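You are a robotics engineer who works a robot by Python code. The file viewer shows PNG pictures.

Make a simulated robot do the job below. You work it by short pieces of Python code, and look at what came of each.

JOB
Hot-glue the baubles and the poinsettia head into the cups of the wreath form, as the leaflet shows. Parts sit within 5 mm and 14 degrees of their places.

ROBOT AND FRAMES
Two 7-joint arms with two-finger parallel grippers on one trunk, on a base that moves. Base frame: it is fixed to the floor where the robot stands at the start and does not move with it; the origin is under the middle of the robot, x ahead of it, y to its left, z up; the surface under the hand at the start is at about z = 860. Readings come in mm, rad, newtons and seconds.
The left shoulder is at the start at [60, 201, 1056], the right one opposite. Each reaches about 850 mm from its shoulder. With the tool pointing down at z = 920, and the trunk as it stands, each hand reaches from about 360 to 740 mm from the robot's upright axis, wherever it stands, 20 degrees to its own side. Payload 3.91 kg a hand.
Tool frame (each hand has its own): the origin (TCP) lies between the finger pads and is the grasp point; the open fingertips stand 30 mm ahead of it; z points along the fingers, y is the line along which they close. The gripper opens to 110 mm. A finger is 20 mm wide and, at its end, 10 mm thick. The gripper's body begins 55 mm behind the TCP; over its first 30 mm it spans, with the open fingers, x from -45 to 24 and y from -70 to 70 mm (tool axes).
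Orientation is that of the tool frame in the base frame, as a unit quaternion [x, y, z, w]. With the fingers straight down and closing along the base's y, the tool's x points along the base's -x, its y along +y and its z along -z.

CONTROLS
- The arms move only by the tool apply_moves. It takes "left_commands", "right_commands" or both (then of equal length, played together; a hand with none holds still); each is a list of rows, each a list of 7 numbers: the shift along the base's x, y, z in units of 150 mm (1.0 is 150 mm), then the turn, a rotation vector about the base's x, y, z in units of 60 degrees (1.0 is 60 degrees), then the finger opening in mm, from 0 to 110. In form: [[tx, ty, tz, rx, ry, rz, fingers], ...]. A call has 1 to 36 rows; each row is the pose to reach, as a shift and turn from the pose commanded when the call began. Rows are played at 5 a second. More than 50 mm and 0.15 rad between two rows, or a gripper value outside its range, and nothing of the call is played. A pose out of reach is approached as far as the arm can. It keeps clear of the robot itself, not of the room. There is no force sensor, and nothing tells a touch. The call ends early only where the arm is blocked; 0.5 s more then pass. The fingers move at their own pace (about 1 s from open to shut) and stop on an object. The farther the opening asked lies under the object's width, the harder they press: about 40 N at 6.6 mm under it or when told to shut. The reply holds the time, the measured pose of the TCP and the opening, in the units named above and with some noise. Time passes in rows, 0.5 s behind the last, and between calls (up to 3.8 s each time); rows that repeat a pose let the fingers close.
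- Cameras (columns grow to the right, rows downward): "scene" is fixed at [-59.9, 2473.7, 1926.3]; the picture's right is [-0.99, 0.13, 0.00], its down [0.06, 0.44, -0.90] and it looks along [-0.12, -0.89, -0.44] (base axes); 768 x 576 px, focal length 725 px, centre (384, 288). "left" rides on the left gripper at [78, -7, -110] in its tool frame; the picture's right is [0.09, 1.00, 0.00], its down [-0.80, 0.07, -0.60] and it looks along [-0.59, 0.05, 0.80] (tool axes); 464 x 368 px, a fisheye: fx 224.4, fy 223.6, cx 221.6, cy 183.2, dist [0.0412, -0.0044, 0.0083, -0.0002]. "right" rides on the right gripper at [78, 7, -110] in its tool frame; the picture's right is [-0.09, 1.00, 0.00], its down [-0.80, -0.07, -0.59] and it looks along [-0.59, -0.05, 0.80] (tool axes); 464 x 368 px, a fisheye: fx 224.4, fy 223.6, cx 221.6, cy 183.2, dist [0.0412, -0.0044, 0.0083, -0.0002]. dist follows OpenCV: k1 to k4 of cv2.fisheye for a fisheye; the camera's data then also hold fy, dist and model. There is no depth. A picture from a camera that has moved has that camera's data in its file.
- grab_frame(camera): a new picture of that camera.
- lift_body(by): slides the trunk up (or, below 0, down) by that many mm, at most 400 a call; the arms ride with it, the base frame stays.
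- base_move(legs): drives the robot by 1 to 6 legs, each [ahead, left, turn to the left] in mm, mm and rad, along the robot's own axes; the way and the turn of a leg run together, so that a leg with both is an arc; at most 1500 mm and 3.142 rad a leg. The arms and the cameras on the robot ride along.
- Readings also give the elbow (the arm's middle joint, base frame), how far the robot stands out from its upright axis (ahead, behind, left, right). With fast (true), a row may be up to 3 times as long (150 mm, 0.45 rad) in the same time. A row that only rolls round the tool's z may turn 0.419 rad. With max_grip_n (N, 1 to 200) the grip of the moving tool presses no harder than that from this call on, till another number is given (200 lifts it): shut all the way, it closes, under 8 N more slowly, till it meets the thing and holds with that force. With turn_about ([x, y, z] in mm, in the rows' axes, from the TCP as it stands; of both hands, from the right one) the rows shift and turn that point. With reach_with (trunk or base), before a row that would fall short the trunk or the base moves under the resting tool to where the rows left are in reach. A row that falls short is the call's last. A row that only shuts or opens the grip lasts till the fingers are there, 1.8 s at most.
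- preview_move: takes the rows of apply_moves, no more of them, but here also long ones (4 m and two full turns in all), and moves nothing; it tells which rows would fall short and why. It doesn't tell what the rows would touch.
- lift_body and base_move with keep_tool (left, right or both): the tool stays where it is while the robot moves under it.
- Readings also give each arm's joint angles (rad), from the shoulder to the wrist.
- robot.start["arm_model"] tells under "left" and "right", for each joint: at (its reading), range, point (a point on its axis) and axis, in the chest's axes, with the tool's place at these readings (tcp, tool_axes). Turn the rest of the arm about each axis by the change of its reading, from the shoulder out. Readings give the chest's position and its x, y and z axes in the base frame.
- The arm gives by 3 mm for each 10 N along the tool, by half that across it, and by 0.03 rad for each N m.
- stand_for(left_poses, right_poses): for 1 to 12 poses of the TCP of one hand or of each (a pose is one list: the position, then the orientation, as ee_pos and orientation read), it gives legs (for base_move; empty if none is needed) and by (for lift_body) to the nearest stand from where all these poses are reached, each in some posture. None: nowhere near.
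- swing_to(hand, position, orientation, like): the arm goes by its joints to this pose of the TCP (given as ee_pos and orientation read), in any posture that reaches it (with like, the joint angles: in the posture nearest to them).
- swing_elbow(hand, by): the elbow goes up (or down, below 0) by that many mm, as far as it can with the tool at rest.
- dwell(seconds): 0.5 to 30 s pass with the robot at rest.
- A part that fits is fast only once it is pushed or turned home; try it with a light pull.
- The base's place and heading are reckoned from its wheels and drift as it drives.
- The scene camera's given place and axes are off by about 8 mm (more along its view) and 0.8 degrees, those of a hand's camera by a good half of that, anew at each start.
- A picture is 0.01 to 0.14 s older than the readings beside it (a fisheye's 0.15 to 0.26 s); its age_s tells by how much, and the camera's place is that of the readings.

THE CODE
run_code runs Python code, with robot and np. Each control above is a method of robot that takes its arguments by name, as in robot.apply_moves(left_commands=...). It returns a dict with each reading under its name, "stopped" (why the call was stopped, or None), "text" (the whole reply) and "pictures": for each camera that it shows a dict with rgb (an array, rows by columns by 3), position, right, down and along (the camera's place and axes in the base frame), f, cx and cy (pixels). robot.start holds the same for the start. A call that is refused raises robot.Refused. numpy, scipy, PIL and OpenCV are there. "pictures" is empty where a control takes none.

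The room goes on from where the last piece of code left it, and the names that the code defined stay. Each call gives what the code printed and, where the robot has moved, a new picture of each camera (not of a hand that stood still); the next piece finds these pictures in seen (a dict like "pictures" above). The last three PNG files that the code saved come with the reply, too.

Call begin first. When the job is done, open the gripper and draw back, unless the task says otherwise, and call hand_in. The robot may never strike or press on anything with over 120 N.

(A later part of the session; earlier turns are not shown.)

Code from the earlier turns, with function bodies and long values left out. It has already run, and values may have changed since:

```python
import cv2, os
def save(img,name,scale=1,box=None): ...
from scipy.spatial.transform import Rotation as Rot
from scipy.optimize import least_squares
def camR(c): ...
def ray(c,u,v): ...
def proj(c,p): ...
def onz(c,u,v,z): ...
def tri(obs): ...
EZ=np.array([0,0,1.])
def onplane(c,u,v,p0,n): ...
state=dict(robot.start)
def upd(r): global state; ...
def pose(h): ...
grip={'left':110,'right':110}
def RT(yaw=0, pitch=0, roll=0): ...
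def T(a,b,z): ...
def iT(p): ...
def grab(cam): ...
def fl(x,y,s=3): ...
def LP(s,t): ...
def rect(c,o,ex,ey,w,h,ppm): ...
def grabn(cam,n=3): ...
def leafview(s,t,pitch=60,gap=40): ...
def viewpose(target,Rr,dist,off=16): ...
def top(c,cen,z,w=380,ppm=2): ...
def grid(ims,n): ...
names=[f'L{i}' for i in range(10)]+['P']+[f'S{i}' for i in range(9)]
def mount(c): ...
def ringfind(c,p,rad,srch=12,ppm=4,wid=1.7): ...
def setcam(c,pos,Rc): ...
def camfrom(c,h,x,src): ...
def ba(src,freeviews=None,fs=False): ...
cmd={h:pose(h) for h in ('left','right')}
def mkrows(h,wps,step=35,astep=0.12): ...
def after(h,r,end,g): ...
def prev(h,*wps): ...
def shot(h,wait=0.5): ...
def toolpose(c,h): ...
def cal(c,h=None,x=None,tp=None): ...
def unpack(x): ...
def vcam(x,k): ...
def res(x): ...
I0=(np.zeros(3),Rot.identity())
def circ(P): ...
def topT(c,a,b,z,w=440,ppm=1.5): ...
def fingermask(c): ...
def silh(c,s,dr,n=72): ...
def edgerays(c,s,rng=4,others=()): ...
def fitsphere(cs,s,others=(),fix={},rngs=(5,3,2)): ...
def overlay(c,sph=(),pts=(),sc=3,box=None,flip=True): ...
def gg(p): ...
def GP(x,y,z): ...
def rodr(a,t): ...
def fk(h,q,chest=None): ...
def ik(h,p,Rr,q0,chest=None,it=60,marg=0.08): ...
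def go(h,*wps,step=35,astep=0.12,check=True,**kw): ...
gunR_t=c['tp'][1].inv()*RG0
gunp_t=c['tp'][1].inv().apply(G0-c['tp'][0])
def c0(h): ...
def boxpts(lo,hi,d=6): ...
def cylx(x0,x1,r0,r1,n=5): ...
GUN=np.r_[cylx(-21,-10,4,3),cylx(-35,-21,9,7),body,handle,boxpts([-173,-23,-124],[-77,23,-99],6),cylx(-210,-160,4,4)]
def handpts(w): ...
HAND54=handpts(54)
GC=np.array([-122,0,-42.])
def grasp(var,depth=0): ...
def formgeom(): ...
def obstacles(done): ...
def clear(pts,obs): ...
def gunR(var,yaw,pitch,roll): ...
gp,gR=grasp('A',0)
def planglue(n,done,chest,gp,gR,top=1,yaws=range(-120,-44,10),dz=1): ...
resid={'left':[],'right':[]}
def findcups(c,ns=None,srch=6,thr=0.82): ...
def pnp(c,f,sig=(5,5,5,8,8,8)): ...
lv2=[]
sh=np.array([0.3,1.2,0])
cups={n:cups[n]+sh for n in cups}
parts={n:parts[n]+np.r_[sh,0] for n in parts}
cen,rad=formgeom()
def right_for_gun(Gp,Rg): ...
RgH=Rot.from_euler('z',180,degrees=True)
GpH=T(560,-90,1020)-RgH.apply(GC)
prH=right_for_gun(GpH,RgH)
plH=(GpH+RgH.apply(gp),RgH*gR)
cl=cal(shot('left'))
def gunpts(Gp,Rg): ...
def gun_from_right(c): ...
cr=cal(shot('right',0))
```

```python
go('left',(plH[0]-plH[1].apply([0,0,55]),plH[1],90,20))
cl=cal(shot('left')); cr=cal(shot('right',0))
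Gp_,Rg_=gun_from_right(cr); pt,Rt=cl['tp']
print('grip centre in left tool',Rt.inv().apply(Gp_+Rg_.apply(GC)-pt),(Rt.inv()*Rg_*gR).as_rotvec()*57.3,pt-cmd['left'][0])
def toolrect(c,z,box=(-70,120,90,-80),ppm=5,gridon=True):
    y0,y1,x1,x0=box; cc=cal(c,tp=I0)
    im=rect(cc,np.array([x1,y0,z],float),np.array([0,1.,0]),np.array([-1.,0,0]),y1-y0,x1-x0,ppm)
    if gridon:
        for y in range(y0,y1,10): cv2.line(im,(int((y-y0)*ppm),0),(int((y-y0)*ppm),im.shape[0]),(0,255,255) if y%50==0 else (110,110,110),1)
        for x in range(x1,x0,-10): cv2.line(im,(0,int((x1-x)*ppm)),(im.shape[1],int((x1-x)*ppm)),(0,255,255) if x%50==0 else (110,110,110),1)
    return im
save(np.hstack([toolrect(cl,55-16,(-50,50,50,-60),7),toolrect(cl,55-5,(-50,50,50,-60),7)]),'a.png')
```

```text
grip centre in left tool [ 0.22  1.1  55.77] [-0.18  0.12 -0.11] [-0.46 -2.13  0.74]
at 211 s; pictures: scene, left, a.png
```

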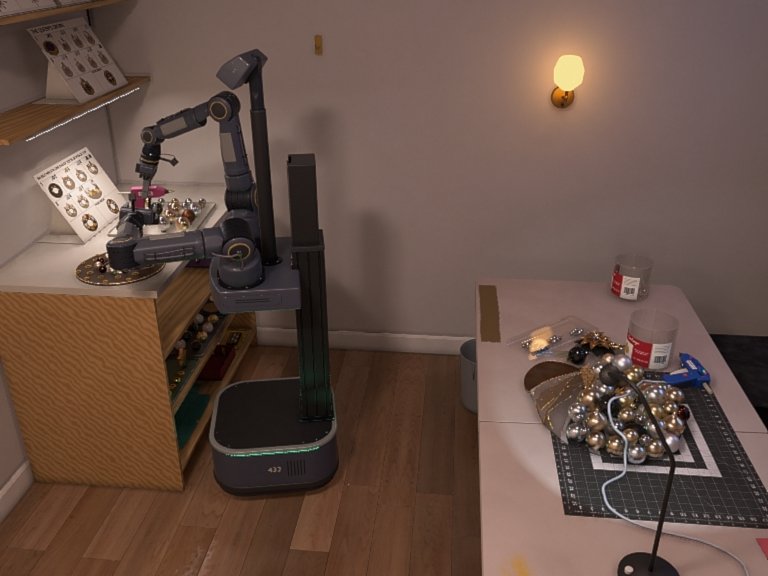

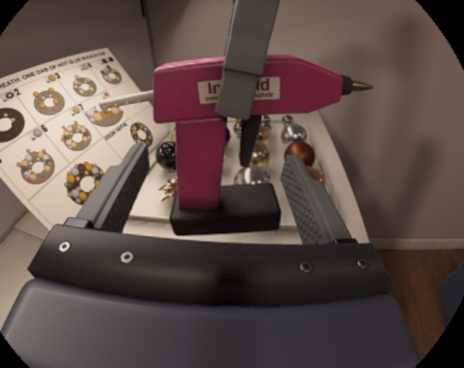

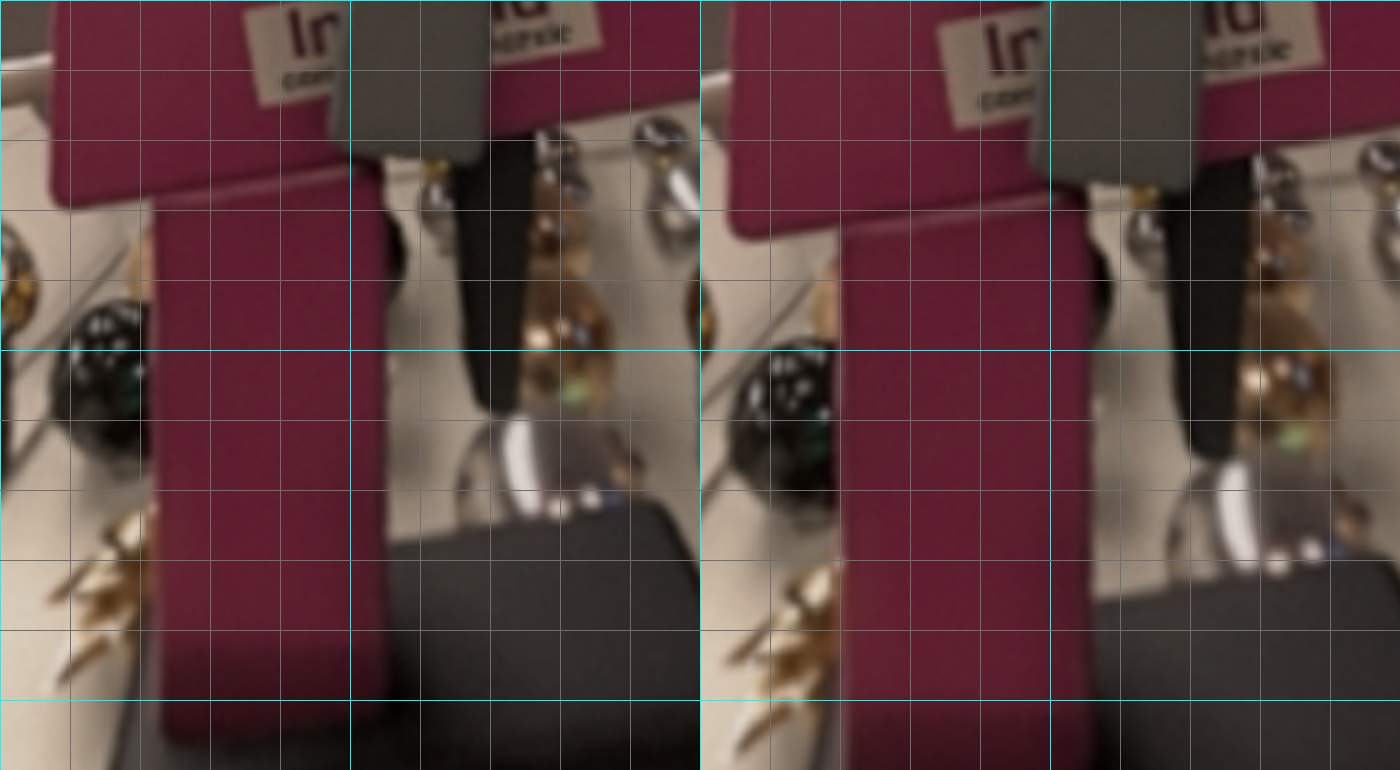

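```python
go('left',(plH[0]+[0,1,0],plH[1],70,15))
cl=cal(shot('left')); ims=[toolrect(cl,-5,(-50,50,50,-40),4.5)]
for F in (4,6,8):
    go('left',(None,None,0),(None,None,0),(None,None,0),max_grip_n=F); w0=state['left_grip_width']
    cl=cal(shot('left',1.0)); print(F,w0,state['left_grip_width'],state['right_grip_width'],state['time_s']); ims.append(toolrect(cl,-5,(-50,50,50,-40),4.5))
    if state['left_grip_width']<52.5: break
save(grid(ims,2),'a.png')
```

```text
4 57.4 57.4 31.7 215.4
6 57.4 57.4 31.7 217.1
8 57.4 57.4 31.7 218.8
at 219 s; pictures: scene, left, a.png
```

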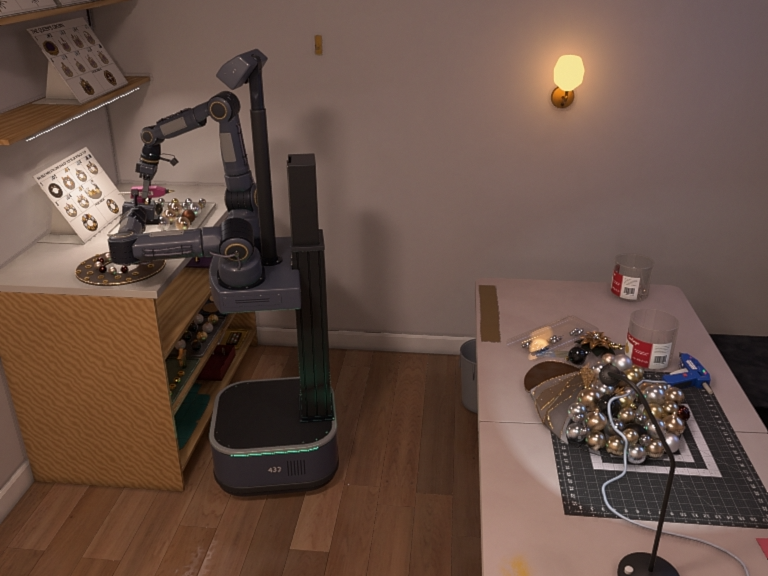

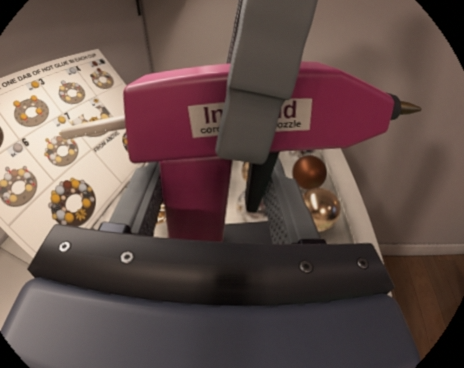

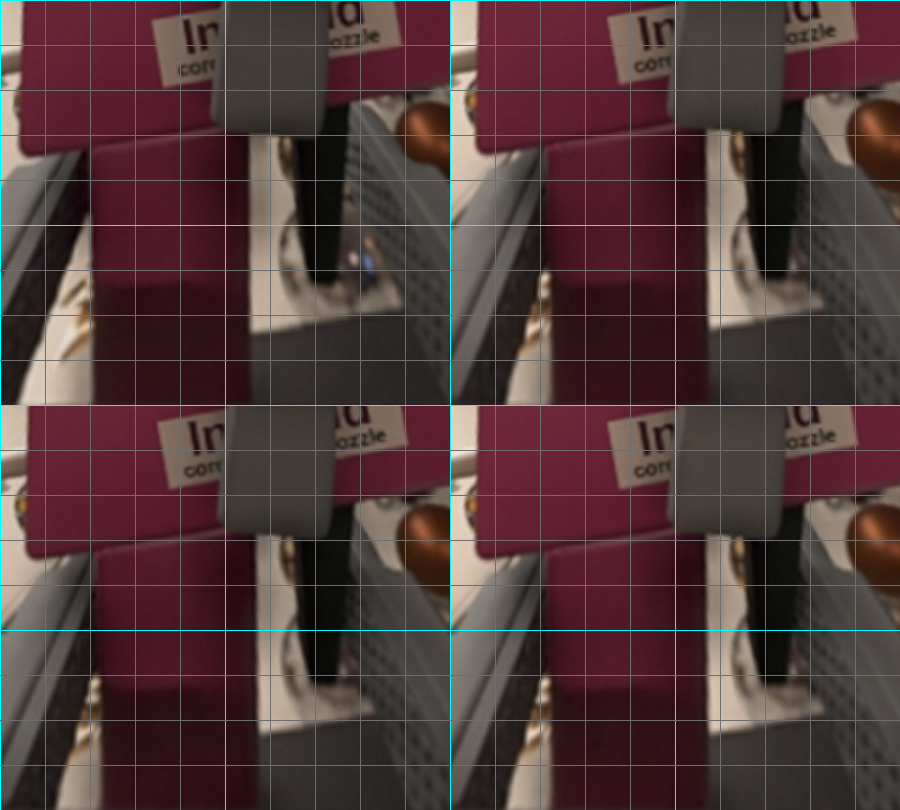

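```python
ref=cl
for F in (10,12,14,16,18,20):
    go('left',(None,None,0),(None,None,0),max_grip_n=F); w0=state['left_grip_width']
    cl=cal(shot('left',0.5)); print(F,w0,state['left_grip_width'],state['time_s'])
    if state['left_grip_width']<56.4: break
ims=[toolrect(x,-5,(-50,130,90,-30),4) for x in (ref,cl)]
go('left',(None,None,0),(None,None,0),max_grip_n=8); cl=cal(shot('left',0.5)); print(state['left_grip_width'])
ims.append(toolrect(cl,-5,(-50,130,90,-30),4))
save(grid(ims,2),'a.png')
```

```text
10 57.4 57.4 219.8
12 56.6 56.6 221.1
14 55.8 55.8 222.7
56.1
at 224 s; pictures: scene, a.png
```

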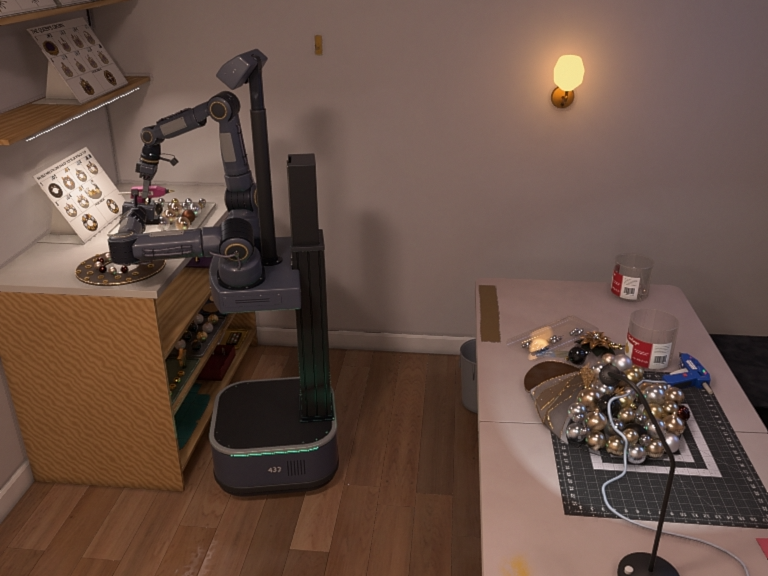

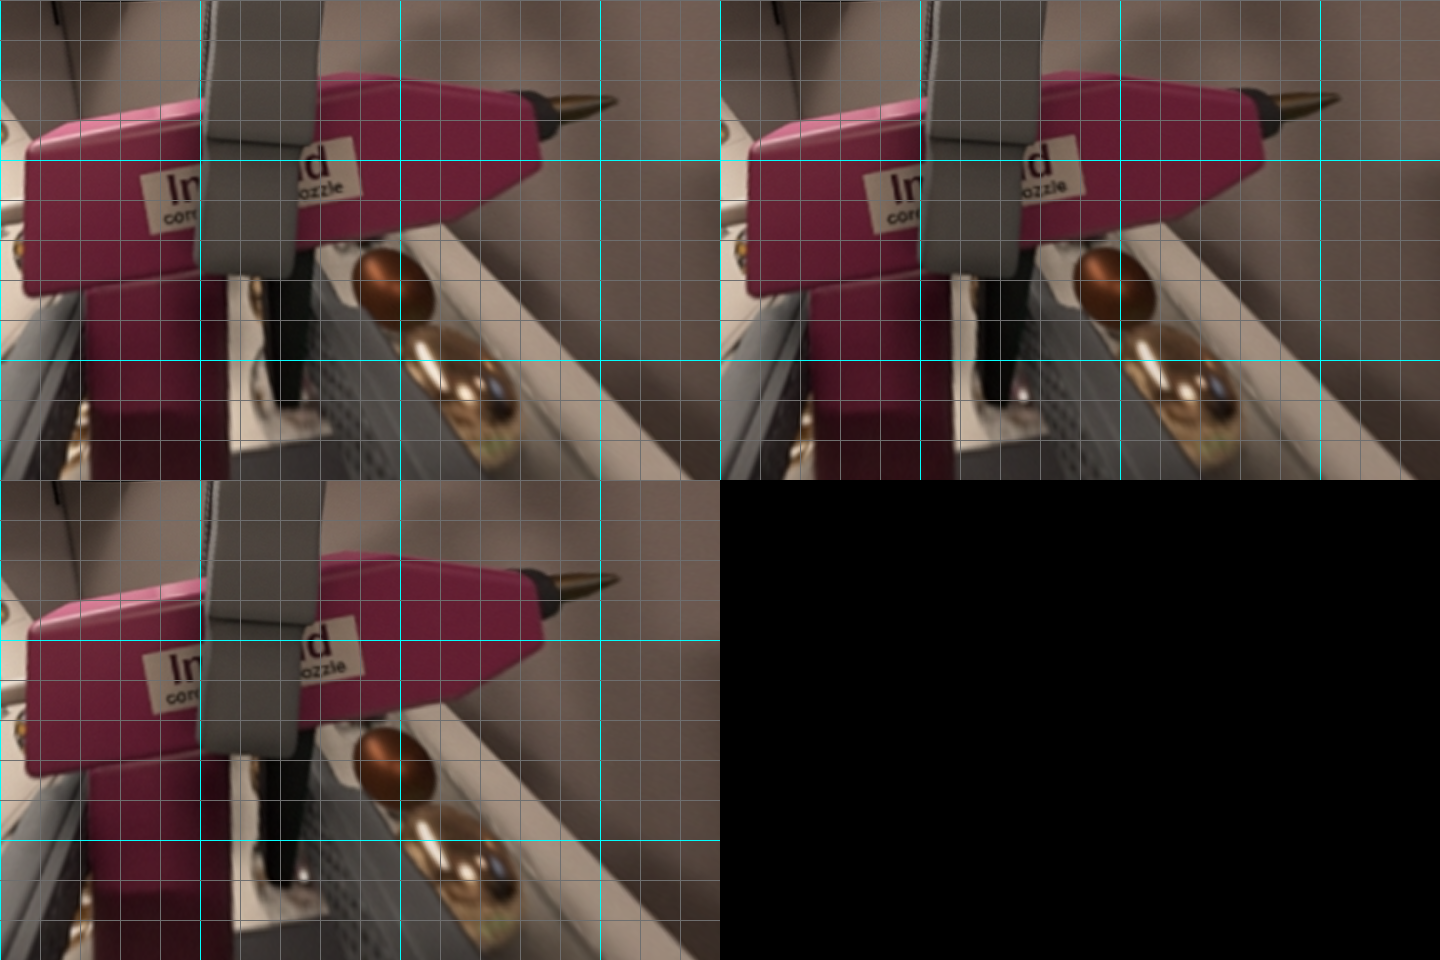

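```python
go('left',(None,None,0),(None,None,0),max_grip_n=9); ref=cal(shot('left'))
cr=cal(shot('right',0)); Gp_,Rg_=gun_from_right(cr); hand_pose_R=(cmd['right'],cr['tp'],ref['tp'])
go('right',(None,None,37),(None,None,37)); c1=cal(shot('left',1.0)); print(state['left_grip_width'],state['right_grip_width'])
c2=cal(shot('left',3.0)); print(state['left_grip_width'])
save(grid([toolrect(x,0,(-50,130,90,-30),4) for x in (ref,c1,c2)],2),'a.png')
```

```text
55.5 36.7
55.5
at 230 s; pictures: scene, right, a.png
```

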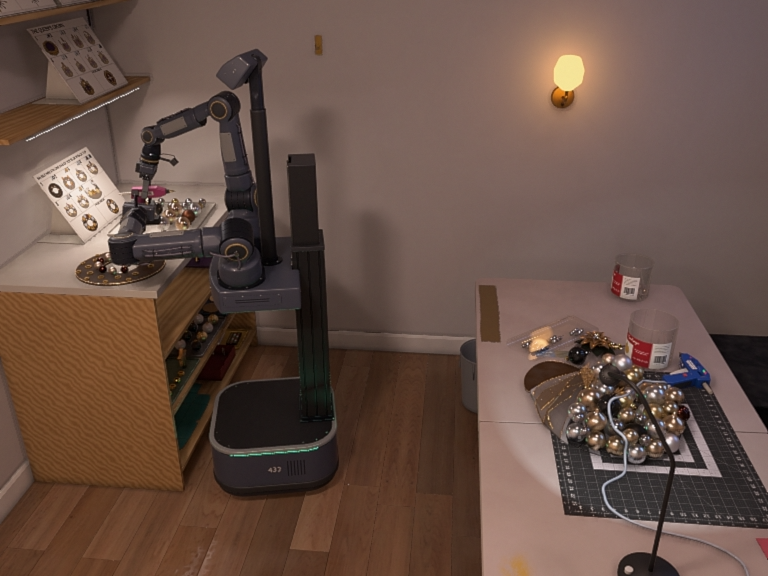

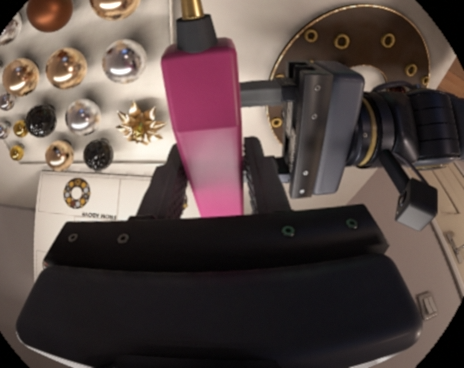

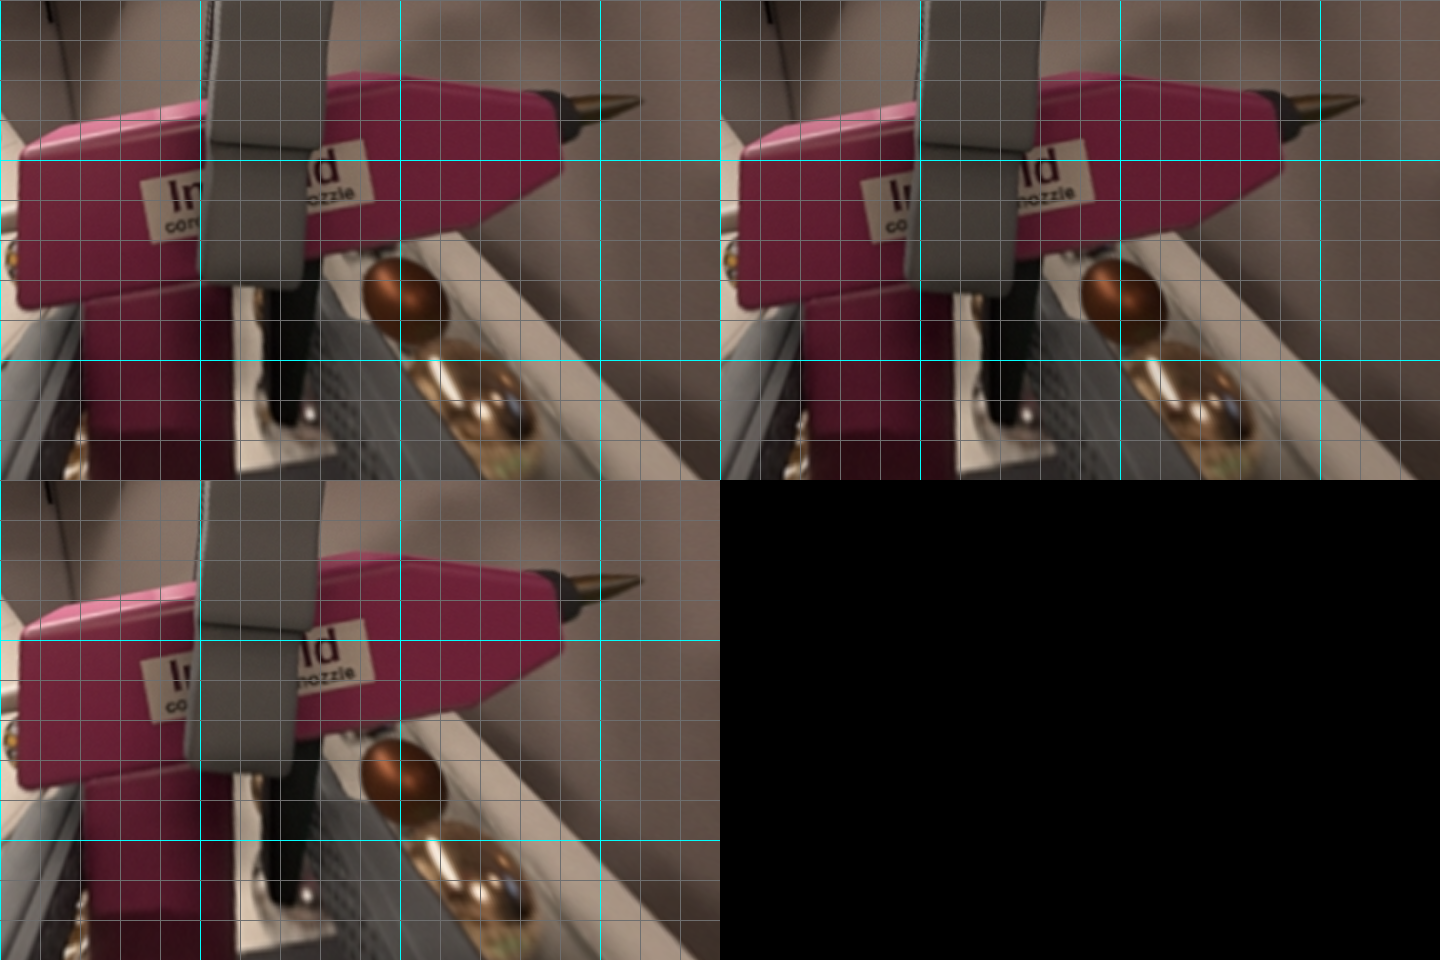

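```python
p,Rr=cmd['right']
go('right',(None,None,64),(p-Rr.apply([0,0,80]),Rr,64,20),(T(500,-330,1130),RT(-12.8,10),110))
cH=cal(shot('left'))
RgW=gunR('A',-85,10,0)
WAIT=np.array([540,110,990.])
def leftpose(tipw,Rg): return np.asarray(tipw)+Rg.apply(gp),Rg*gR
p,Rr=cmd['left']
go('left',(p+[0,120,80],Rr),leftpose([540,40,975],RgW),step=25,astep=0.09)
cl=cal(shot('left')); print(state['left_grip_width'],state['left_joint angles'],state['left_elbow'])
save(grid([toolrect(x,0,(-50,130,90,-30),4) for x in (cH,cl)],2),'a.png')
```

```text
!! right off [-2.36 -3.93 -0.8   7.26 -1.59  0.74] None
55.6 [0.56, 1.08, 1.239, 1.7, 0.023, 0.482, 0.03] [396.8, 489.7, 1150.0]
at 240 s; pictures: scene, right, left, a.png
```

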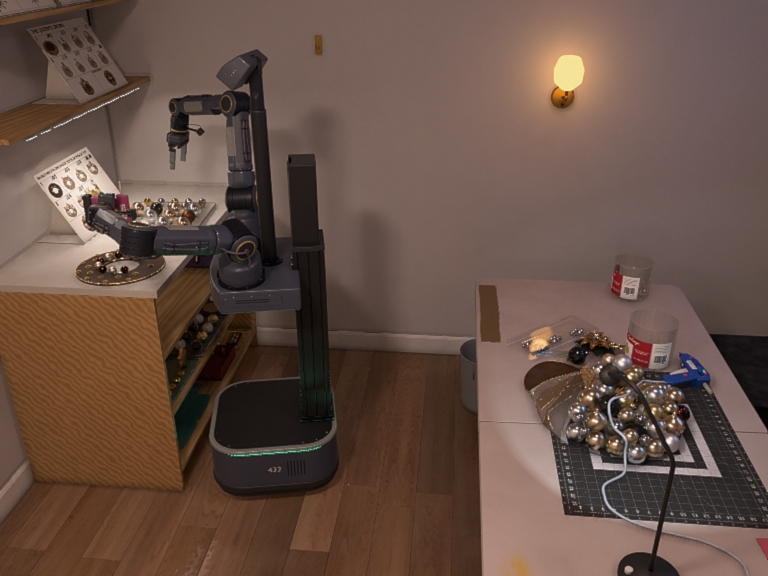

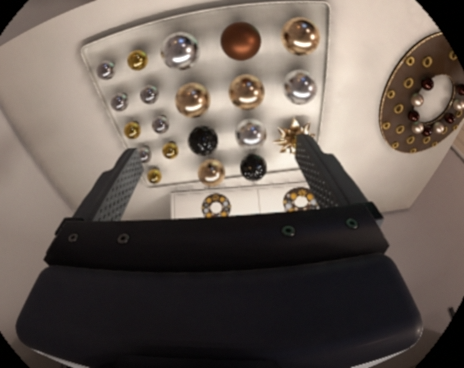

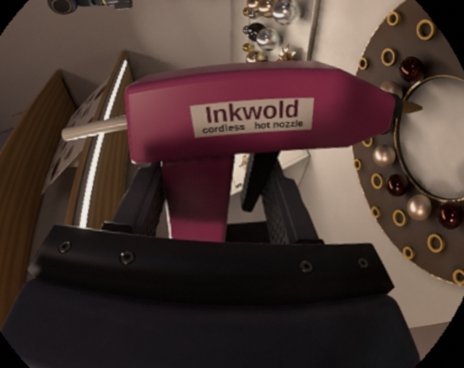

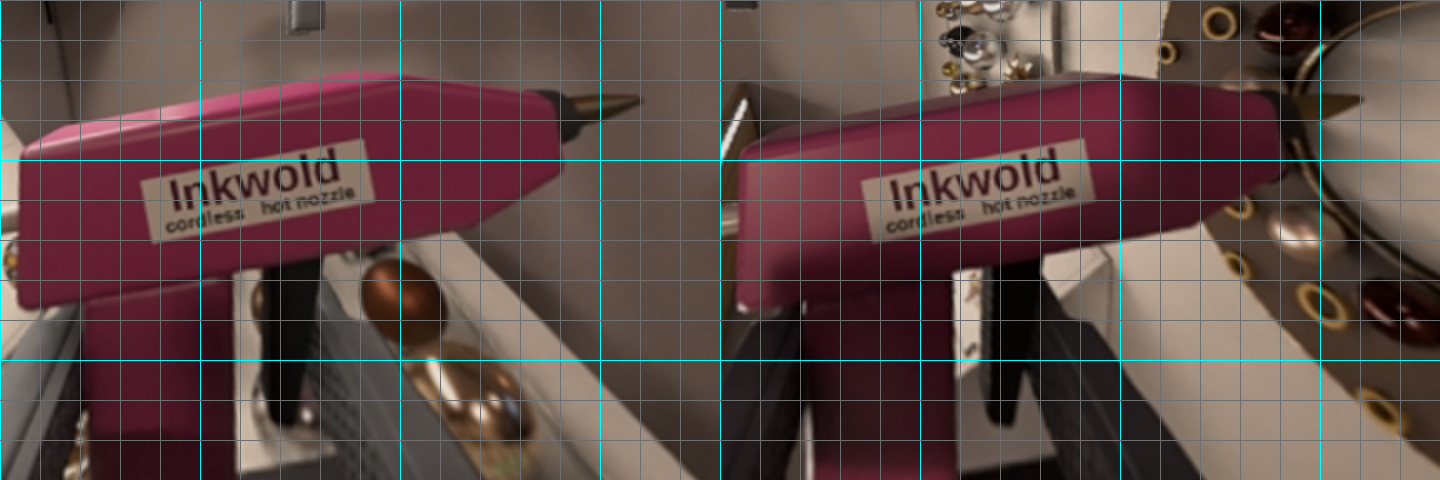

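```python
def after(h,r,end,g):
    grip[h]=g
    p,Rr=pose(h); e=np.r_[p-end[0],(Rr*end[1].inv()).as_rotvec()*1000]; resid[h].append(e)
    cmd[h]=end
    if r.get('stopped') or np.linalg.norm(e[:3])>5.5 or np.linalg.norm(e[3:])>20:
        print('!!',h,'off',e,r.get('stopped')); return False
    return True
def rebias(h,n=6):
    m=np.mean(resid[h][-n:],0)[:3]; cmd[h]=(cmd[h][0]+m,cmd[h][1]); resid[h]=[]; print('rebias',h,m)
rebias('left'); rebias('right')
tipw=np.array([575,20,915.])
go('left',leftpose(tipw,RgW),step=20)
ps=viewpose(tipw,RT(55,30),300,14); print(ps[0],np.linalg.norm(ps[0]-tipw))
go('right',(ps[0]+[0,-60,60],ps[1]),ps)
cl=cal(shot('left')); cr=cal(shot('right',0))
f=findcups(cr); cr2,x,e=pnp(cr,f,(1,1,1,2,2,2)); print(len(f),x,e)
f=findcups(cl); print(f.keys())
pt=cl['tp'][0]+cl['tp'][1].apply(gR.inv().apply(-gp))
u=proj(cr2,pt).astype(int); ul=proj(cl,pt).astype(int); print(pt,u,ul)
def crop(c,p,half=25,sc=12,pts=None):
    u=np.round(proj(c,p)).astype(int); im=cv2.copyMakeBorder(c['rgb'],60,60,60,60,cv2.BORDER_CONSTANT)[u[1]+60-half:u[1]+60+half,u[0]+60-half:u[0]+60+half]
    im=cv2.resize(im,None,fx=sc,fy=sc,interpolation=cv2.INTER_CUBIC)
    for q in (pts if pts is not None else [p]):
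        v=(proj(c,q)-(u-half)+.5)*sc-.5; cv2.drawMarker(im,(int(v[0]),int(v[1])),(0,255,255),cv2.MARKER_CROSS,7,1)
    return im,u-half
(i1,o1),(i2,o2)=crop(cr2,pt),crop(cl,pt); print(o1,o2)
save(np.hstack([i1,i2]),'a.png',1)
```

```text
rebias left [-0.67  0.15 -0.96]
rebias right [-1.3  -3.36  0.1 ]
[ 525.76  -50.32 1074.54] 181.16991293181053
6 [-0.35 -0.08 -0.02 -0.19  0.31 -1.54] 0.04869774184171618
dict_keys(['L3', 'L4', 'L5', 'L8', 'S3', 'S4', 'S7'])
[574.15  19.73 915.09] [215  89] [422 113]
[190  65] [398  88]
at 245 s; pictures: scene, right, left, a.png
```

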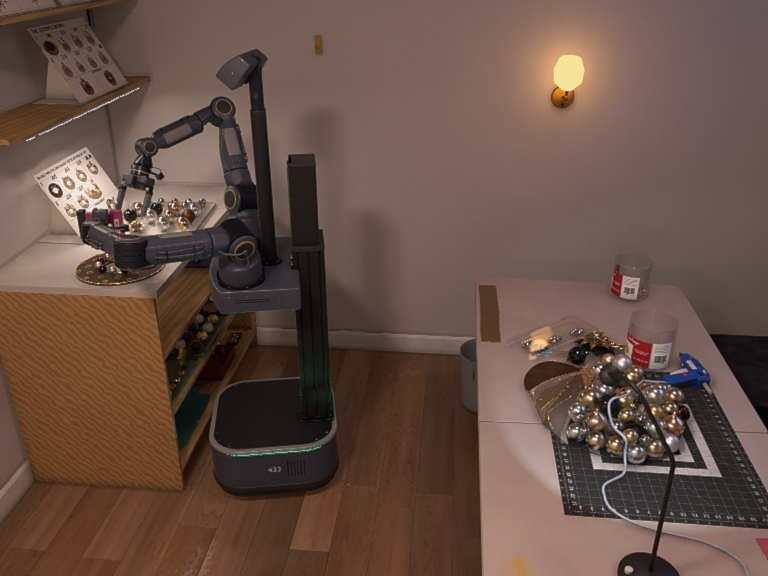

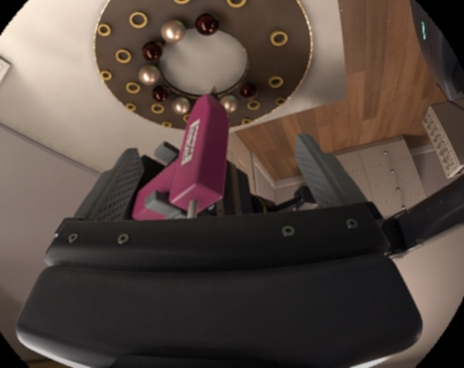

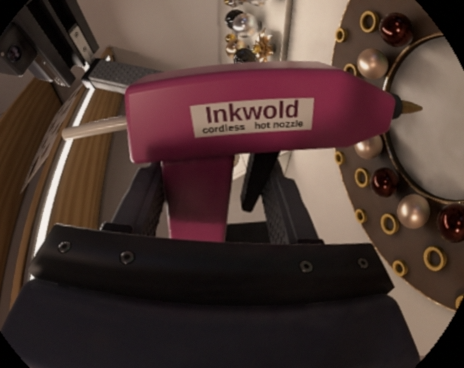

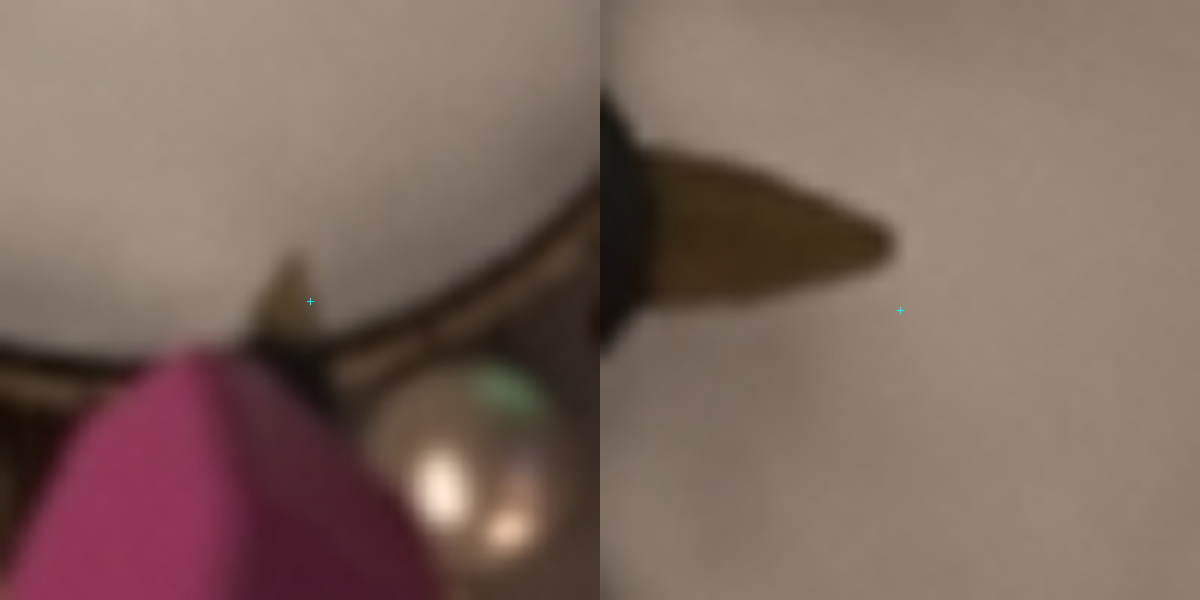

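```python
from scipy.spatial import cKDTree
f=findcups(cl); cl2,x,e=pnp(cl,f,(1,1,1,2,2,2)); print(x,e)
ur=o1+(np.array([298,254])+.5)/12-.5; ul=o2+(np.array([888-600,245])+.5)/12-.5
p,e=tri([(cr2,*ur),(cl2,*ul)]); print(p,e); tipT=cl2['tp'][1].inv().apply(p-cl2['tp'][0]); print(tipT,gR.inv().apply(-gp),ul)
p,e=tri([(cr,*ur),(cl,*ul)]); print(p,e,cl['tp'][1].inv().apply(p-cl['tp'][0]))
def seg(a,b,r,n=8):
    t=np.linspace(0,1,n)[:,None]; c_=a+(b-a)*t; d=(b-a)/np.linalg.norm(b-a); e1=np.cross(d,[0.1,0.2,1]); e1/=np.linalg.norm(e1); e2=np.cross(d,e1)
    return np.concatenate([c_+r*(np.cos(a_)*e1+np.sin(a_)*e2) for a_ in np.linspace(0,6.28,8,endpoint=False)])
LEFTCLOUD=np.r_[HAND54,gR.inv().apply(GUN-gp)][::2]; LT=cKDTree(LEFTCLOUD)
_hc={}
def handcloud(w):
    w=int(round(w/5)*5)
    if w not in _hc: _hc[w]=handpts(max(w,4))[::2]
    return _hc[w]
def handgap(pl,pr,w):
    Wp=pr[1].apply(handcloud(w))+pr[0]
    return LT.query(pl[1].inv().apply(Wp-pl[0]))[0].min()
print('gap now',handgap(cmd['left'],cmd['right'],110))
for t in np.linspace(0,1,5): print(handgap(cmd['left'],(ps[0]+np.array([0,-60,60])*t,ps[1]),110))
```

```text
[-0.07 -0.53  0.39  0.31 -0.09 -0.06] 0.050343346922198516
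[572.25  15.54 912.38] [[-0.1, 0.1], [0.1, -0.2]]
[ 65.08 114.9    4.01] [ 62.55 112.85  -0.  ] [421.54 107.96]
[572.52  15.97 912.05] [[0.1, -0.0], [-0.1, 0.1]] [ 64.87 114.86   4.08]
gap now 35.96776875552736
35.96776875552736
48.2913387942919
64.98087883257026
72.17911148131402
84.23405379426842
at 245 s; pictures: none, as the robot has not moved
```

```python
tipT=np.array([65.0,114.9,4.0]); gp=-gR.apply(tipT); LEFTCLOUD=np.r_[HAND54,gR.inv().apply(GUN-gp)][::2]; LT=cKDTree(LEFTCLOUD)
tipuv=ul.copy()
go('right',(ps[0]+[-20,-120,30],ps[1]))
LPARK=leftpose([560,200,975],RgW)
go('left',leftpose([575,20,960],RgW),LPARK,step=30)
for c in lv2: c['w']=110
beads=[]
for i in range(9):
    s,e,k=fitsphere(lv2,np.r_[cen+rad[f'S{i}']*77+[0,0,8],14],[]); beads.append(s); print(s,np.linalg.norm((s[:3]-cen)[:2]),round(e,2))
beads=np.array(beads)
def grasp_pose(cw,yaw,pitch=0,off=(0,0,23)):
    Rr=RT(yaw,pitch); return np.asarray(cw)[:3]-Rr.apply(off),Rr
pg=grasp_pose(parts['G1'],-9,0)
go('right',(pg[0]+[0,0,110],pg[1],72),(pg[0]+[0,0,55],pg[1],72))
c=cal(shot('right')); s,e,k=fitsphere([c],parts['G1'],fix={2:898.5,3:27.2},rngs=(3,2)); print(s,parts['G1'],e,k,c['tp'][0]-cmd['right'][0])
save(overlay(c,parts.values()),'a.png')
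```

```text
[557.81  76.09 882.32  13.07] 74.08278991696686 0.37
[596.86  80.26 882.34  13.77] 73.9436163150384 0.29
[632.71  63.78 881.22  13.27] 73.86260288243318 0.25
[654.88  30.79 881.48  13.8 ] 73.57487296575269 0.26
[656.77  -8.23 880.22  13.39] 73.24784291367654 0.37
[638.32 -41.98 881.22  12.42] 72.43727621431205 0.31
[604.93 -63.92 880.62  13.22] 73.84717076118457 0.36
[565.06 -63.85 881.11  13.35] 73.88560846438398 0.38
[531.68 -44.13 881.1   12.9 ] 74.16704304746509 0.24
[ 408.02 -310.36  898.5    27.2 ] [ 407.43 -310.32  898.12   27.58] 0.2559613156532379 72 [2.08 1.8  1.16]
at 254 s; pictures: scene, right, left, a.png
```

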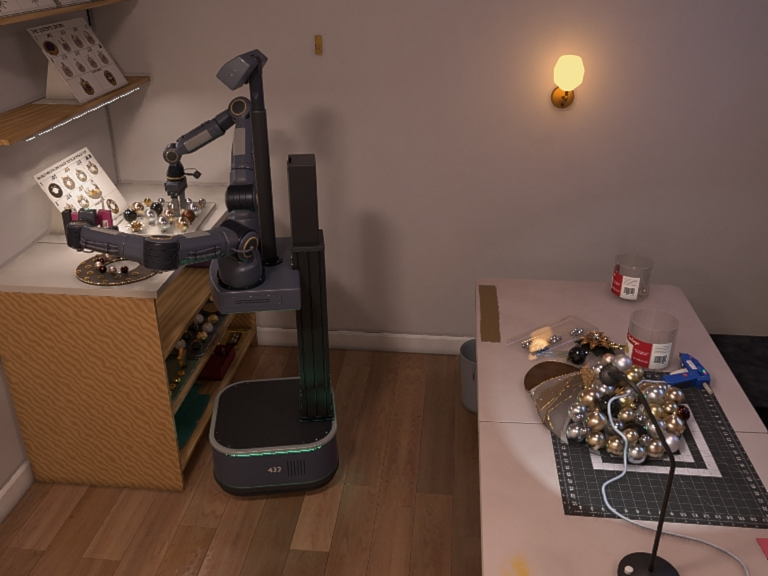

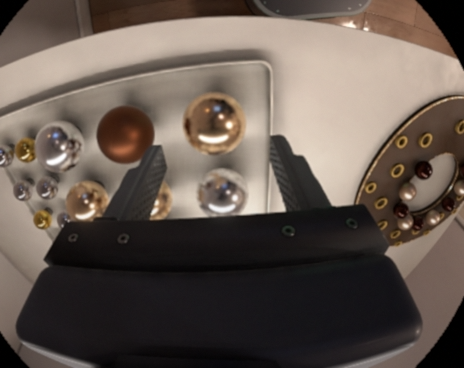

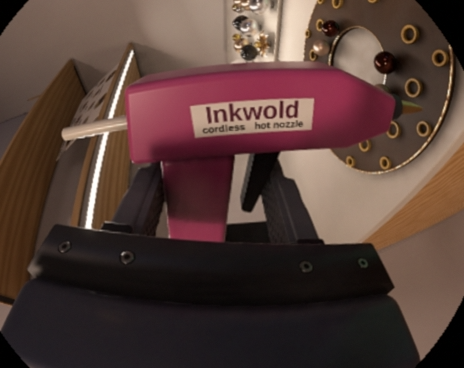

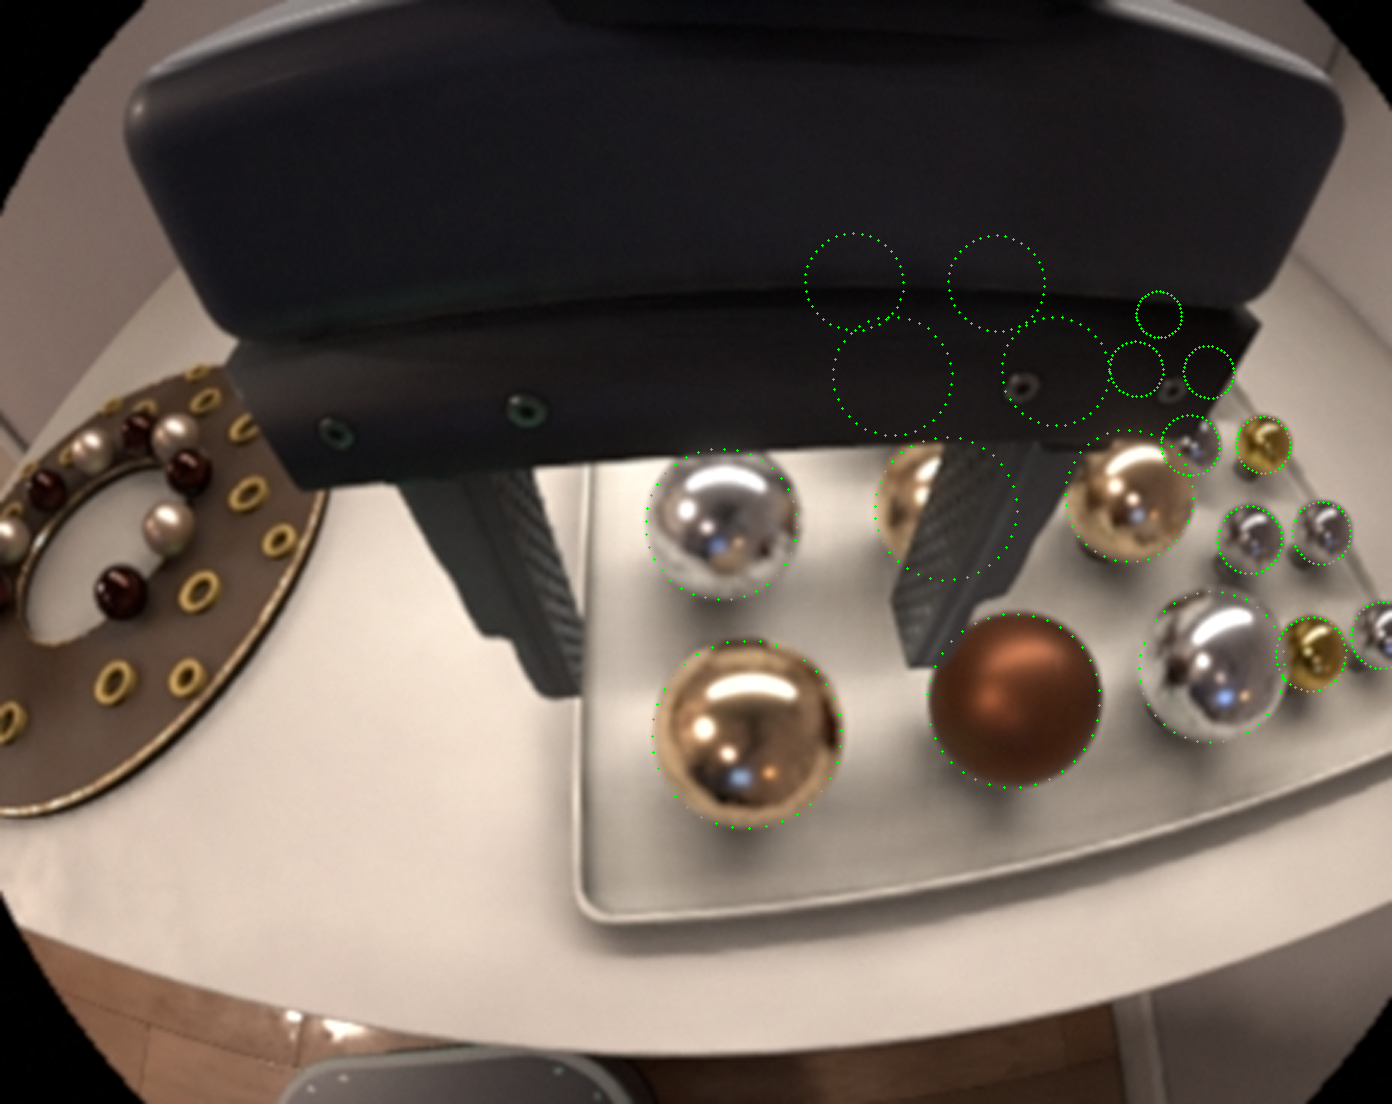

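```python
def see_sphere(s0,R,z):
    c=cal(shot('right',0.5)); s,e,k=fitsphere([c],s0,fix={2:z,3:R},rngs=(3.5,2,1.5))
    return c,s,c['tp'][1].inv().apply(s[:3]-c['tp'][0]),e,k
def nudge(h,d,g=None,st=20,**kw): return go(h,(cmd[h][0]+np.asarray(d),None,g,st),**kw)
off=np.array([0,0,23.])
d=s[:3]-(c['tp'][0]+c['tp'][1].apply(off)); print(d)
go('right',(cmd['right'][0]+[d[0],d[1],-10],None,70),(cmd['right'][0]+d,None,70,15))
c,s,st,e,k=see_sphere(s,27.2,898.5); print(s,st,e,k)
save(overlay(c,[s],sc=5,box=(120,60,320,220)),'a.png')
```

```text
[ -1.55  -1.92 -55.78]
[ 407.92 -310.89  898.5    27.2 ] [-2.18 -0.1  21.47] 0.3168562583383512 72
at 256 s; pictures: scene, right, a.png
```

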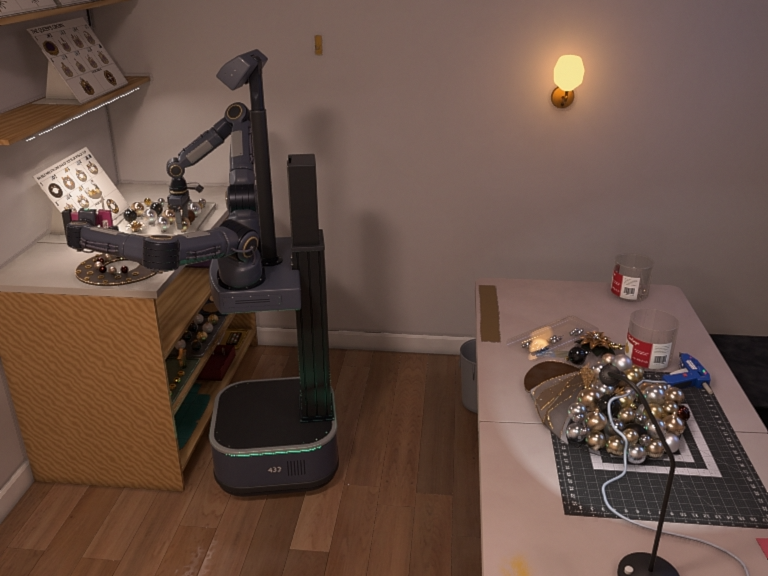

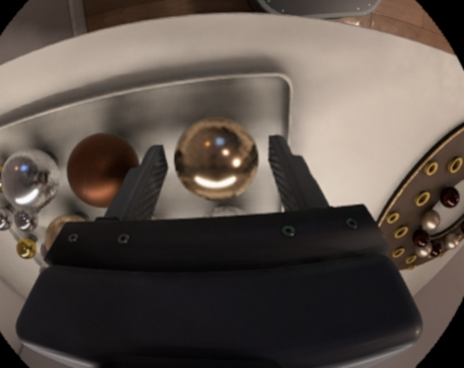

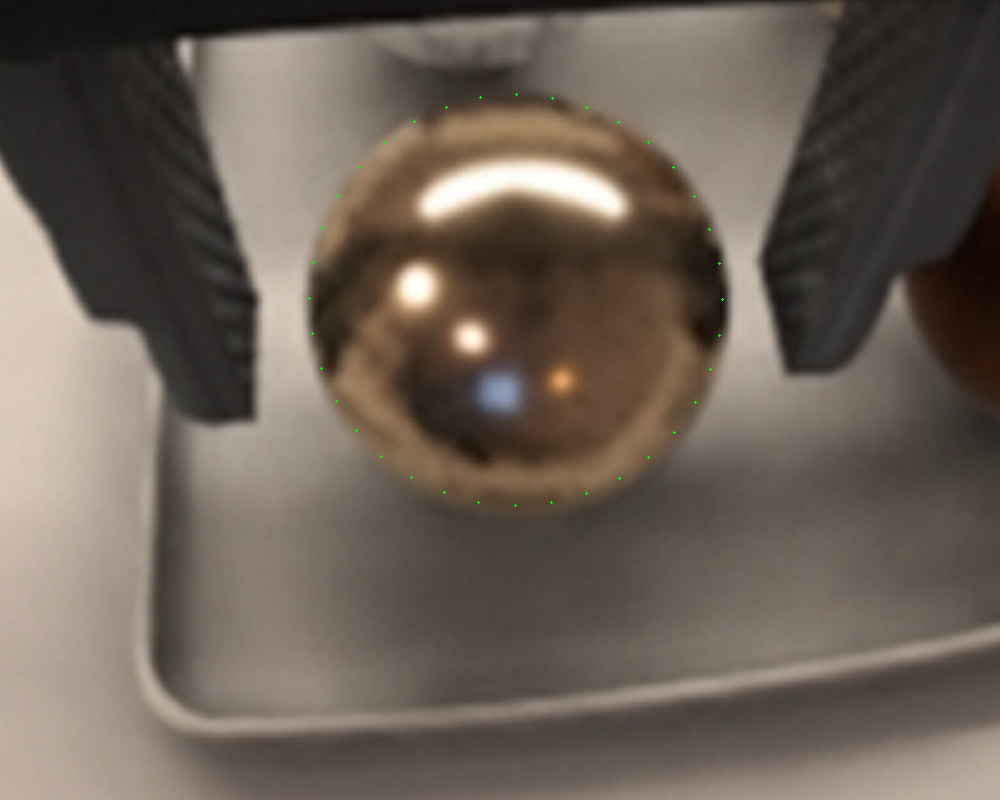

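```python
s2,e,k=fitsphere([c],np.r_[s[:3],27.8],fix={2:898.5},rngs=(2,1.5,1.2)); print(s2,e,c['tp'][1].inv().apply(s2[:3]-c['tp'][0]))
d=s2[:3]-(c['tp'][0]+c['tp'][1].apply(off)); print(d)
nudge('right',d,62)
c,s,st,e,k=see_sphere(s2,s2[3],898.5); print(s,st,e,k)
go('right',(None,None,0),(None,None,0),(None,None,0),max_grip_n=7)
c,s,st,e,k=see_sphere(s2,s2[3],898.5); print('closed',state['right_grip_width'],s,st,e,k); cpick=c
go('right',(cmd['right'][0]+[0,0,15],None,0,6),(cmd['right'][0]+[0,0,90],None,0,25))
c=cal(shot('right')); print(state['right_grip_width'])
def inhand(c,st,R):
    cc=cal(c,tp=I0); cc.pop('mask',None); s,e,k=fitsphere([cc],np.r_[st,R],fix={2:st[2],3:R},rngs=(2,1.5)); return s[:3],e,k
print(inhand(c,st,s2[3]))
save(np.hstack([overlay(cpick,[s],sc=4,box=(140,60,300,220)),overlay(c,[],sc=4,box=(140,40,300,200))]),'a.png')
```

```text
[ 407.22 -310.93  898.5    27.66] 0.16091847773649448 [-1.49 -0.25 21.47]
[ 1.43 -0.49  1.53]
[ 407.34 -310.8   898.5    27.66] [ 1.07  0.76 22.81] 0.12089140576826196 57
closed 54.9 [ 407.63 -311.32  898.5    27.66] [ 0.89 -0.17 22.99] 0.11934622828250951 49
54.9
(array([ 0.95, -0.29, 22.99]), np.float64(0.09510378526596064), 48)
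at 263 s; pictures: scene, right, a.png
```

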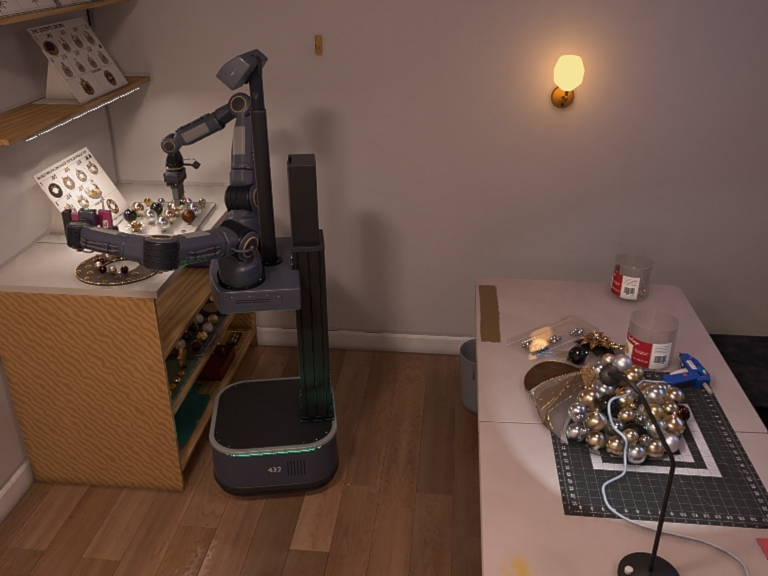

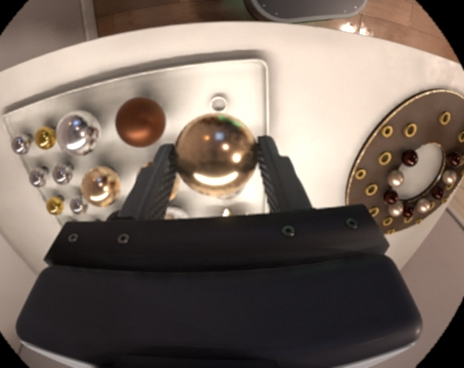

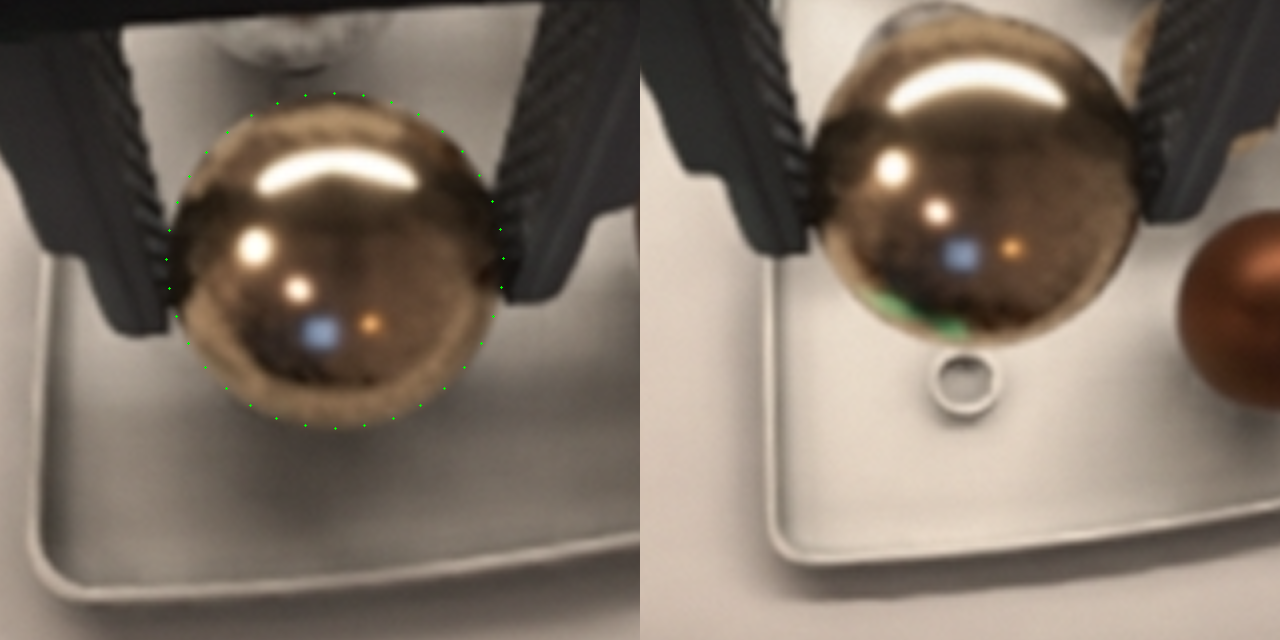

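```python
ballT=np.array([0.92,-0.25,23.0]); upT=cpick['tp'][1].inv().apply([0,0,1.]); print(upT)
cl=cal(shot('left',0))
bw=cl['tp'][0]+cl['tp'][1].apply([92,5,105]); print(bw)
pg=grasp_pose(bw,90,0,ballT)
print(handgap(cmd['left'],pg,55),prev('right',pg))
mid=grasp_pose([480,-120,1040],45,0,ballT)
go('right',mid,pg,step=30)
cl=cal(shot('left')); cr=cal(shot('right',0))
bw=cr['tp'][0]+cr['tp'][1].apply(ballT)
def sideview(c,bw,w=80,ppm=10):
    d=bw-c['position']; d[2]=0; d/=np.linalg.norm(d); ex=np.cross(d,EZ)
    im=rect(c,bw-ex*w/2+EZ*(w/2-10),ex,-EZ,w,w,ppm)
    for k in range(0,w+1,5):
        col=(0,255,255) if k%10==0 else (100,100,100)
        cv2.line(im,(k*ppm,0),(k*ppm,12),col,1); cv2.line(im,(0,k*ppm),(12,k*ppm),col,1)
    cv2.drawMarker(im,(int(w/2*ppm),int((w/2-10)*ppm)),(0,255,255),cv2.MARKER_CROSS,15,1)
    for z in (30,35,40): cv2.drawMarker(im,(int(w/2*ppm),int((w/2-10+z)*ppm)),(0,255,0),cv2.MARKER_CROSS,7,1)
    return im
print(bw,cl['position'])
save(sideview(cl,bw),'a.png')
```

```text
[ 0.  0. -1.]
[ 525.32   77.26 1061.55]
33.38640536244715 every row is in reach
[ 526.24   80.53 1061.3 ] [ 522.86  277.37 1106.47]
at 267 s; pictures: scene, right, a.png
```

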